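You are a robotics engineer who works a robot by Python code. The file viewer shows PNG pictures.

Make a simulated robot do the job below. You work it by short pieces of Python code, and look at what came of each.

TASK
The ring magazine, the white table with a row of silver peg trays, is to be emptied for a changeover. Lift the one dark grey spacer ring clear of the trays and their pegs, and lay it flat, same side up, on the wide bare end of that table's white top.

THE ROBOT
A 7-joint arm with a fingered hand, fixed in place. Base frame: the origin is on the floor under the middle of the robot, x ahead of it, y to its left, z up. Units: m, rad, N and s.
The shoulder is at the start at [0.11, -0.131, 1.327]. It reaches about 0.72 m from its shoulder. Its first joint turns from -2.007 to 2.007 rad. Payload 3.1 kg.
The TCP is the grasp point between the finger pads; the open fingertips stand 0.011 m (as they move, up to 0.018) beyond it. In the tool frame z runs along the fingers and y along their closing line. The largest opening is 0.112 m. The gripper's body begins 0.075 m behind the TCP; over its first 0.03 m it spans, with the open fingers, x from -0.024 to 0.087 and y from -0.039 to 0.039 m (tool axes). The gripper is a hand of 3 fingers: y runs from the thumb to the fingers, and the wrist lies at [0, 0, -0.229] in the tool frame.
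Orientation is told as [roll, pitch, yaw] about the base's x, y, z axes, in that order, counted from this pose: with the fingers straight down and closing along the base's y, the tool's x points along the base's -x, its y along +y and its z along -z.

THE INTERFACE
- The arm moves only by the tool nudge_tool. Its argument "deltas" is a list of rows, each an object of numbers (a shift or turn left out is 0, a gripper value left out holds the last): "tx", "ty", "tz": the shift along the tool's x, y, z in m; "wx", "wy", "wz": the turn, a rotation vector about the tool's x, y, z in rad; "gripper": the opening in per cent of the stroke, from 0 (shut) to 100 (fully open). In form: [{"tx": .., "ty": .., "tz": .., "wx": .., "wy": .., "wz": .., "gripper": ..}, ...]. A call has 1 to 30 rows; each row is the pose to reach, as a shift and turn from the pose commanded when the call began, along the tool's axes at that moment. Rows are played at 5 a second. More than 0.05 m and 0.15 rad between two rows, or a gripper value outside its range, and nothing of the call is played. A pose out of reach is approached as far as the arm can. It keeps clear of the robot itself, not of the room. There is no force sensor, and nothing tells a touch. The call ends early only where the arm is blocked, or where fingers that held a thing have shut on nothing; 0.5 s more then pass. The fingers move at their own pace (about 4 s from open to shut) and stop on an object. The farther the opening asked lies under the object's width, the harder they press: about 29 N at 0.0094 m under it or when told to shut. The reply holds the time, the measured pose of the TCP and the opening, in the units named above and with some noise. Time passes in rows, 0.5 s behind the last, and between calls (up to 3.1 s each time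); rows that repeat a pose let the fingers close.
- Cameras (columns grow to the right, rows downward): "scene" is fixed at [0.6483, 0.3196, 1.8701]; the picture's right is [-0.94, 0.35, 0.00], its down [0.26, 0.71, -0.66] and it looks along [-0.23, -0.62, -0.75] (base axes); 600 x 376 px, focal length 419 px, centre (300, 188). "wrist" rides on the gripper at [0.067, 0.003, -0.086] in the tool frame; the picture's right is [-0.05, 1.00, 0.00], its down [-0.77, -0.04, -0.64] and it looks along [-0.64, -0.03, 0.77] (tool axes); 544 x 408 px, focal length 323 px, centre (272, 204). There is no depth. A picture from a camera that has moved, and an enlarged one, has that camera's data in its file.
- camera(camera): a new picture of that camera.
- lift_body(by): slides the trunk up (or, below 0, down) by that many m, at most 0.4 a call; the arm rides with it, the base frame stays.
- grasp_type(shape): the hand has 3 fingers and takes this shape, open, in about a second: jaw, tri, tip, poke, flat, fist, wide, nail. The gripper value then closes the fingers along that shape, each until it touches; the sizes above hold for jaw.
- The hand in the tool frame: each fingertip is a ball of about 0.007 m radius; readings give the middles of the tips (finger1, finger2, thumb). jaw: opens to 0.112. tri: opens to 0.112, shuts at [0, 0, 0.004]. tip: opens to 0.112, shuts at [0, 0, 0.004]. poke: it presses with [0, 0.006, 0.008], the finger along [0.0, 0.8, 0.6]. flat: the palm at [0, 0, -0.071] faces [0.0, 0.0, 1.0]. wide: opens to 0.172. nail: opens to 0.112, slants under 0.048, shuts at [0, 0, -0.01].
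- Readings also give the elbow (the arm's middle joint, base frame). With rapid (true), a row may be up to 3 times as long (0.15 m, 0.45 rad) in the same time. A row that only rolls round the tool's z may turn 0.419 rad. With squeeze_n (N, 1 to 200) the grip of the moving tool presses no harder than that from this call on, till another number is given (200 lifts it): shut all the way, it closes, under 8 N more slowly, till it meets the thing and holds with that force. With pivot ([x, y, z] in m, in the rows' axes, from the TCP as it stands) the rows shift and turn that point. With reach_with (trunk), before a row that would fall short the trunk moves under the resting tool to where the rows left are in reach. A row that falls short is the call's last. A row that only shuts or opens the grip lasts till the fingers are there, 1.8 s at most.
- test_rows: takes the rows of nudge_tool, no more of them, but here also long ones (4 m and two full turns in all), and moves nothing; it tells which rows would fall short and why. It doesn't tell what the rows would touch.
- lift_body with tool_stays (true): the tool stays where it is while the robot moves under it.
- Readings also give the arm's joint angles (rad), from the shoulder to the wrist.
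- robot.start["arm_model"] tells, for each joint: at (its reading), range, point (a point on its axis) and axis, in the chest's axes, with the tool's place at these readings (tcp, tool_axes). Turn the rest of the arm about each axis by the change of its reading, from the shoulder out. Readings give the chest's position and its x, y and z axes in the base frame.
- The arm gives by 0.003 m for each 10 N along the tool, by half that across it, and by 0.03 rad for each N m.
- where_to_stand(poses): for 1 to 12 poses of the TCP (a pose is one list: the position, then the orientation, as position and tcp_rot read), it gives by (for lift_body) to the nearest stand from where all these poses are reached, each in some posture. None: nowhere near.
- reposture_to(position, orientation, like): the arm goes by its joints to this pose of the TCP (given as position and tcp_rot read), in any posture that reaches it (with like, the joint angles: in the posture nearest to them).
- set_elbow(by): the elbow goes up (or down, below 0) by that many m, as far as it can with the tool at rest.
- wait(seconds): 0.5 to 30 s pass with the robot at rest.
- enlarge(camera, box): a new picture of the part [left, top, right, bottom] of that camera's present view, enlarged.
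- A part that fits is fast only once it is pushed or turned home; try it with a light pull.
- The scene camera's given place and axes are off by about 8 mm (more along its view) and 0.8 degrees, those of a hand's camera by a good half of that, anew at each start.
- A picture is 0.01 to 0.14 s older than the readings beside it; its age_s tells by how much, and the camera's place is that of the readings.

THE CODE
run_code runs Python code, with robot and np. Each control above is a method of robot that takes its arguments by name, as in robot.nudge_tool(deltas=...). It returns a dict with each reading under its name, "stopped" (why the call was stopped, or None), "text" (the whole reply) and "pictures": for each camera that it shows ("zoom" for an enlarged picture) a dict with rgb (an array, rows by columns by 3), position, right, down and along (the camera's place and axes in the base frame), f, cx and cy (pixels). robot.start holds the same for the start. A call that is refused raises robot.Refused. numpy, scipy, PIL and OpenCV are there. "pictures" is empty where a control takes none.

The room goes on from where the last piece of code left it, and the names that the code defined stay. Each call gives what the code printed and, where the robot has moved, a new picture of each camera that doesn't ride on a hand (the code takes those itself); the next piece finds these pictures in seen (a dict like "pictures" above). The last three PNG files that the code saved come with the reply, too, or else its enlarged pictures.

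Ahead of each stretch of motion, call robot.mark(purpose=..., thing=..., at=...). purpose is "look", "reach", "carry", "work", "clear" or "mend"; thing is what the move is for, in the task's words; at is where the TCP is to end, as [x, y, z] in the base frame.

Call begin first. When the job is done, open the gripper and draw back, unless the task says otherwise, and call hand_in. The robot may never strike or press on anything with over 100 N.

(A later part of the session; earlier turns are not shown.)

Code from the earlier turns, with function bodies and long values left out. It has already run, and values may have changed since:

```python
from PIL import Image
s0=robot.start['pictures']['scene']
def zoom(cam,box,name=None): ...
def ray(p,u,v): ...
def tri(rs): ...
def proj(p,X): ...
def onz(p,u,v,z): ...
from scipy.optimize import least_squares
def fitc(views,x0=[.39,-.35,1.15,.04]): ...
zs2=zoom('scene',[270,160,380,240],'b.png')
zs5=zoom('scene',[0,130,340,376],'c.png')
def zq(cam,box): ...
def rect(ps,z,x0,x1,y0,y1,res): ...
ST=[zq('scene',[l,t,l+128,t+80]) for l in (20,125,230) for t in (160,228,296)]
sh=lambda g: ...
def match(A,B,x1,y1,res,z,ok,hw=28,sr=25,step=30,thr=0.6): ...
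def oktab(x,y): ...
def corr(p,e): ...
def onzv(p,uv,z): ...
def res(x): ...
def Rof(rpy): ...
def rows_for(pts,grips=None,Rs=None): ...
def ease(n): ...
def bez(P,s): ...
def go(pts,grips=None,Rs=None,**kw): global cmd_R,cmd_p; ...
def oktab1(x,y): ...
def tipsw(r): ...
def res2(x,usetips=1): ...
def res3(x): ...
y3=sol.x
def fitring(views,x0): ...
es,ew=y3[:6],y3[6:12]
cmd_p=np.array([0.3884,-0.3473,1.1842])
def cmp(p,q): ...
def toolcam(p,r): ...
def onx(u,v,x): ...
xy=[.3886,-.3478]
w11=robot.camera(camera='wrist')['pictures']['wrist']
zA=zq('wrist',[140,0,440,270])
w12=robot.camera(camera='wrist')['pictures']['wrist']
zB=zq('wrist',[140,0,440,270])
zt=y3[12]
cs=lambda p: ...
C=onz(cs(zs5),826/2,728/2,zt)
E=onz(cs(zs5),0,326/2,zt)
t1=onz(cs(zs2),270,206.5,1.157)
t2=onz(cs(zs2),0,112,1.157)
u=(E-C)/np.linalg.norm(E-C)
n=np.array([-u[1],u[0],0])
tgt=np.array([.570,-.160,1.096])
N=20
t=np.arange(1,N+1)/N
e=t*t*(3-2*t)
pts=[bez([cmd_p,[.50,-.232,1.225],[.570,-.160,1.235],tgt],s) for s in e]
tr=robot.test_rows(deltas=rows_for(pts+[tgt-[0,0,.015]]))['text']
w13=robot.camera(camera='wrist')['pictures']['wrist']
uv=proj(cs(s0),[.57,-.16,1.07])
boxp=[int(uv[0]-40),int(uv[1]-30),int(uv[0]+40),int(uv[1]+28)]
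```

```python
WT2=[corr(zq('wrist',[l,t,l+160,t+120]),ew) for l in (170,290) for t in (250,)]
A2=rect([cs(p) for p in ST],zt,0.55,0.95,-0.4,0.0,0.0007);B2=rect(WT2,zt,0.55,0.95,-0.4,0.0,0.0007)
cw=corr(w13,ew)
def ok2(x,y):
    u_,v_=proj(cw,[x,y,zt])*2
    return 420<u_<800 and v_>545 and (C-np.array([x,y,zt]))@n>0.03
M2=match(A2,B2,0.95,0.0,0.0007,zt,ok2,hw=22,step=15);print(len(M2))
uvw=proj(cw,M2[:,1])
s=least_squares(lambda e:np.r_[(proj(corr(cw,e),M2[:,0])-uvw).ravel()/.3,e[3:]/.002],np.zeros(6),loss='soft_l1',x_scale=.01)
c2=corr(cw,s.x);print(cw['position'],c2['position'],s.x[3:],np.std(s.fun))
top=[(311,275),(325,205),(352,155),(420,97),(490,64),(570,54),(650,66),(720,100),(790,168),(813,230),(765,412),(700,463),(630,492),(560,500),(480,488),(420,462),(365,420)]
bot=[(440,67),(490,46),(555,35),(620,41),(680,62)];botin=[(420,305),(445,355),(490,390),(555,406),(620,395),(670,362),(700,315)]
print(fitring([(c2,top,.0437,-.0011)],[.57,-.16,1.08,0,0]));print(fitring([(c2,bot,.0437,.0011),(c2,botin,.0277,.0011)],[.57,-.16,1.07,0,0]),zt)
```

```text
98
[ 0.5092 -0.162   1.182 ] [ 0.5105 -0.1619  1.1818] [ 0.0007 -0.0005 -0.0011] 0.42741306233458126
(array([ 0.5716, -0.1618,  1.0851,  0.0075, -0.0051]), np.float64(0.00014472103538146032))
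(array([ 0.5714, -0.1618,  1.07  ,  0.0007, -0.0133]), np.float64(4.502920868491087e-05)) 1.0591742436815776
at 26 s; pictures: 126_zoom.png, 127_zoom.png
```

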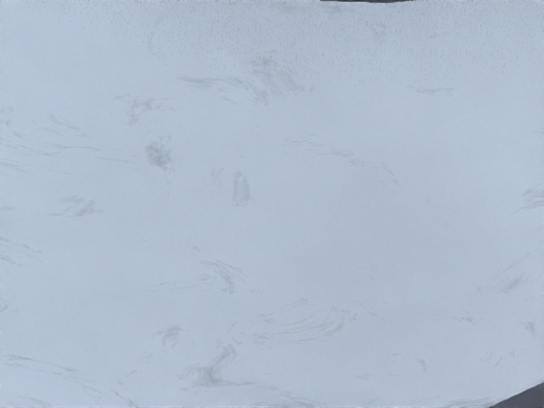

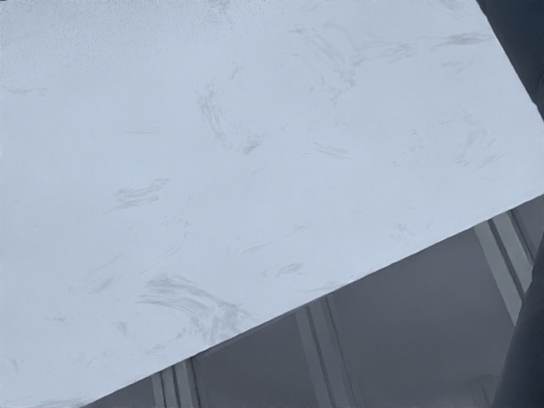

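```python
xy=[.570,-.160]
robot.mark(purpose='carry',thing='dark grey spacer ring',at=xy+[1.0845])
r=go([xy+[z] for z in (1.092,1.088,1.085,1.0835)])
if r['stopped'] is None:
    end=[.53,-.16,1.24]
    robot.mark(purpose='clear',thing='dark grey spacer ring',at=end)
    p0=cmd_p.copy()
    pts=[p0]+[bez([p0,xy+[1.19],end],s) for s in ease(8)]
    r=go(pts,grips=[88]*9)
w14=robot.camera(camera='wrist')['pictures']['wrist']
Image.fromarray(w14['rgb']).resize((1088,816),Image.LANCZOS).save('a.png')
zs20=zoom('scene',boxp,'b.png')
zs21=zoom('scene',[130,60,400,240],'c.png')
```

```text
time: 26.9
position: [0.5707, -0.1597, 1.0873]
tcp_rot: [0.006, -0.001, 0.001]
grip_width: 0.0644
shape: jaw
fingertips: [[0.0106, 0.0401, 0.0059], [-0.0102, 0.0398, 0.0037], [-0.0002, -0.0391, 0.0041]]
joint angles: [0.897, -0.775, 1.079, 1.147, 0.007, 0.916, -1.698]
elbow: [0.3698, -0.1355, 1.425]
joints allow a turn about the tool's z of: [4.887, -1.222]
trunk travel left (down, up): [-0.924, 0.066]
chest position: [0.0019, -0.0005, 1.3461]
chest axes: [[1.0, 0.0, -0.0013], [0.0, 1.0, 0.0004], [0.0013, -0.0004, 1.0]]
stopped None cmd [ 0.57   -0.16    1.0835]
time: 30.0
position: [0.5305, -0.1607, 1.2421]
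tcp_rot: [0.001, 0.0, -0.001]
grip_width: 0.0992
shape: jaw
fingertips: [[0.0103, 0.0563, 0.0037], [-0.0101, 0.0565, 0.0039], [0.0002, -0.0573, 0.0047]]
joint angles: [0.953, -0.833, 0.623, 1.3, 0.0, 1.218, -1.691]
elbow: [0.3064, -0.1353, 1.5174]
joints allow a turn about the tool's z of: [4.887, -1.222]
trunk travel left (down, up): [-0.924, 0.066]
chest position: [0.0021, -0.0005, 1.346]
chest axes: [[1.0, 0.0, -0.0015], [0.0, 1.0, 0.0003], [0.0015, -0.0003, 1.0]]
stopped None cmd [ 0.53 -0.16  1.24]
{'position': array([0.6483, 0.3196, 1.8701]), 'right': array([-0.9371,  0.3489,  0.    ]), 'down': array([ 0.2628,  0.7059, -0.6577]), 'along': array([-0.2295, -0.6164, -0.7532]), 'f': 2717.6, 'cx': 604.7, 'cy': -330.6, 'age_s': 0.089} (376, 600, 3)
{'position': array([0.6483, 0.3196, 1.8701]), 'right': array([-0.9371,  0.3489,  0.    ]), 'down': array([ 0.2628,  0.7059, -0.6577]), 'along': array([-0.2295, -0.6164, -0.7532]), 'f': 875.7, 'cx': 373.1, 'cy': 267.4, 'age_s': 0.089} (376, 600, 3)
at 30 s; pictures: scene, a.png, b.png, c.png
```

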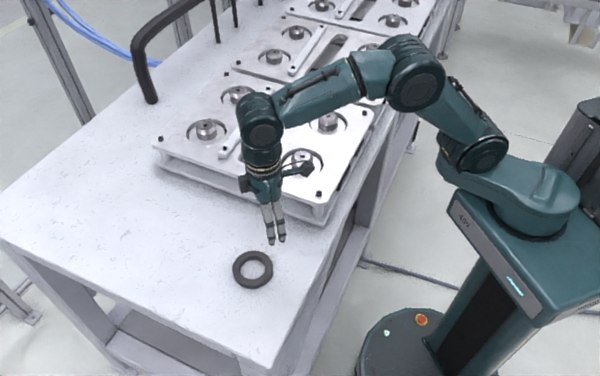

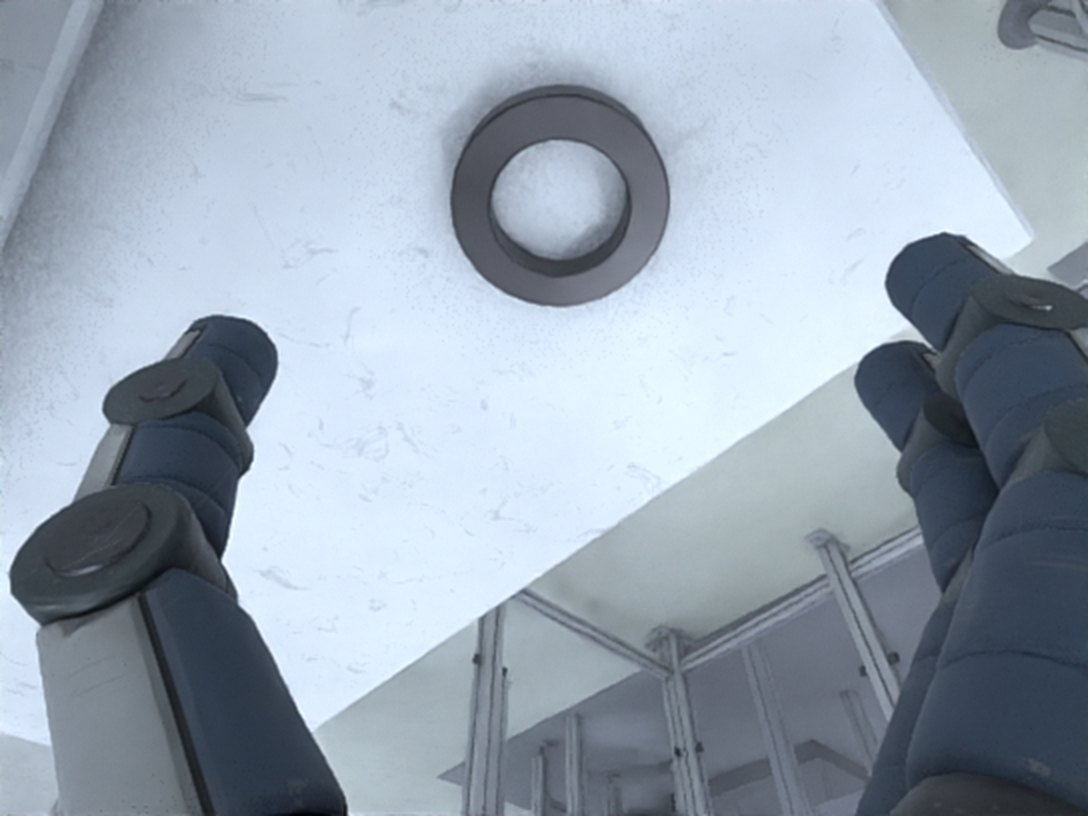

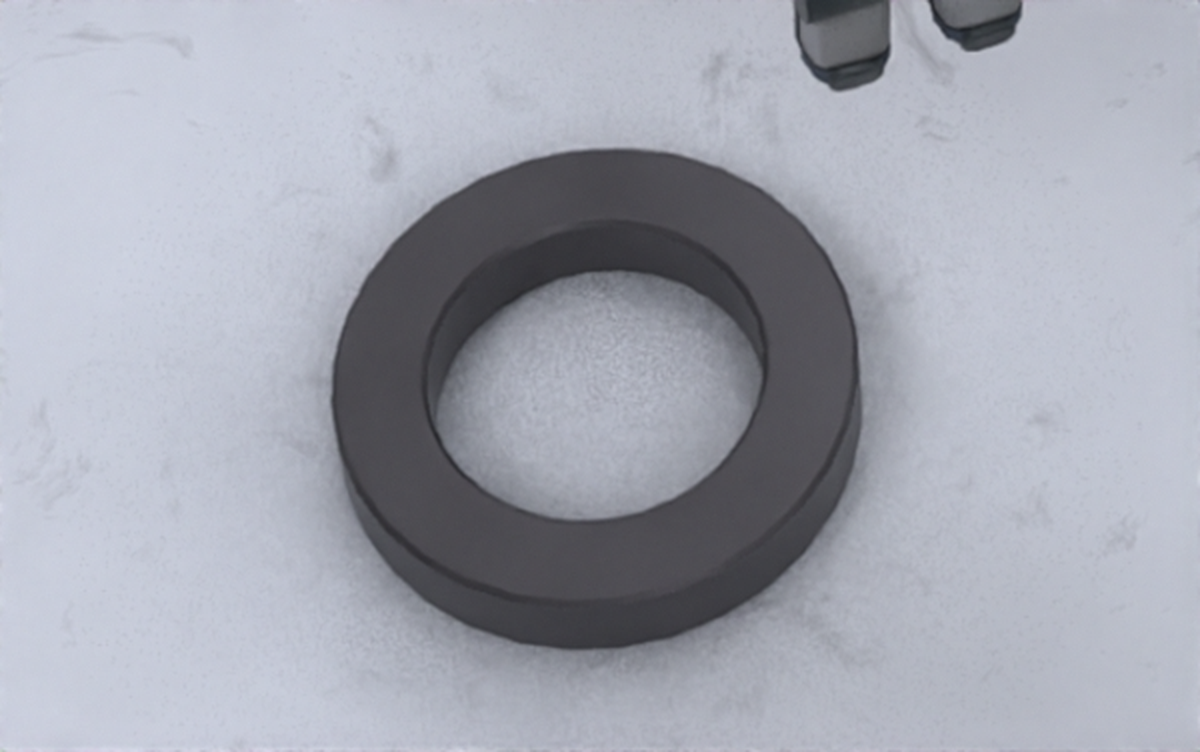

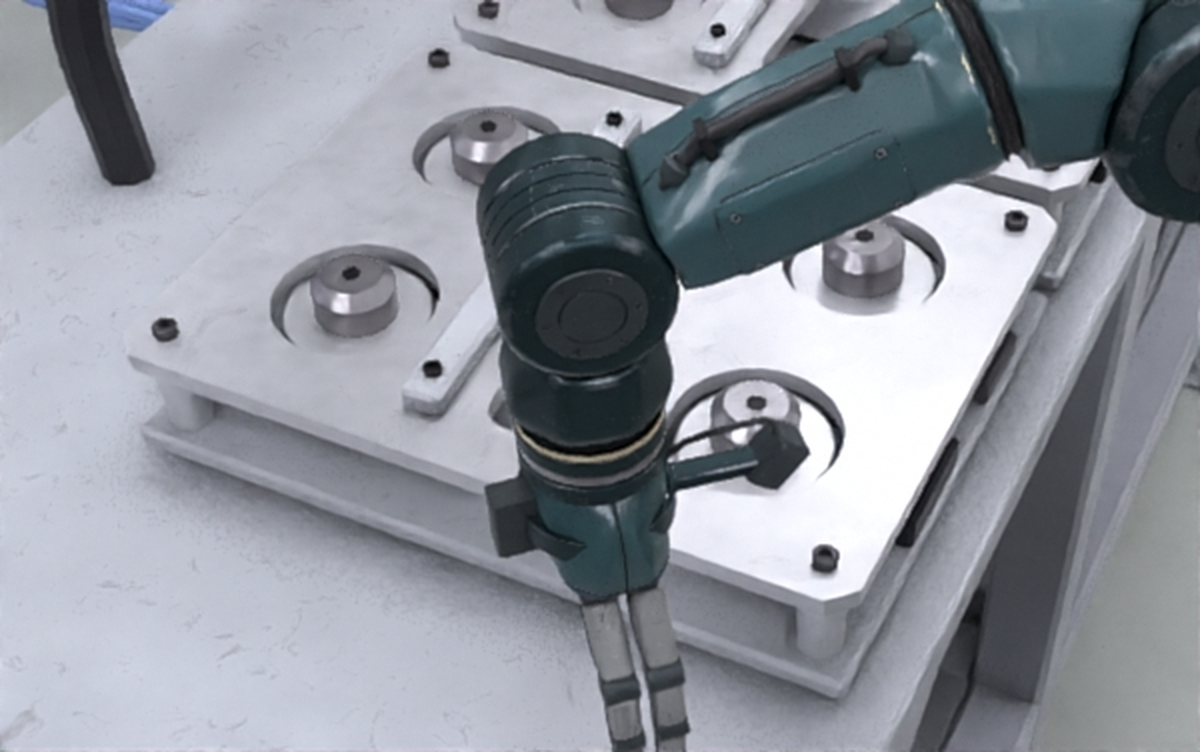

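Request:
hand_in()

```text
Handed in.
```

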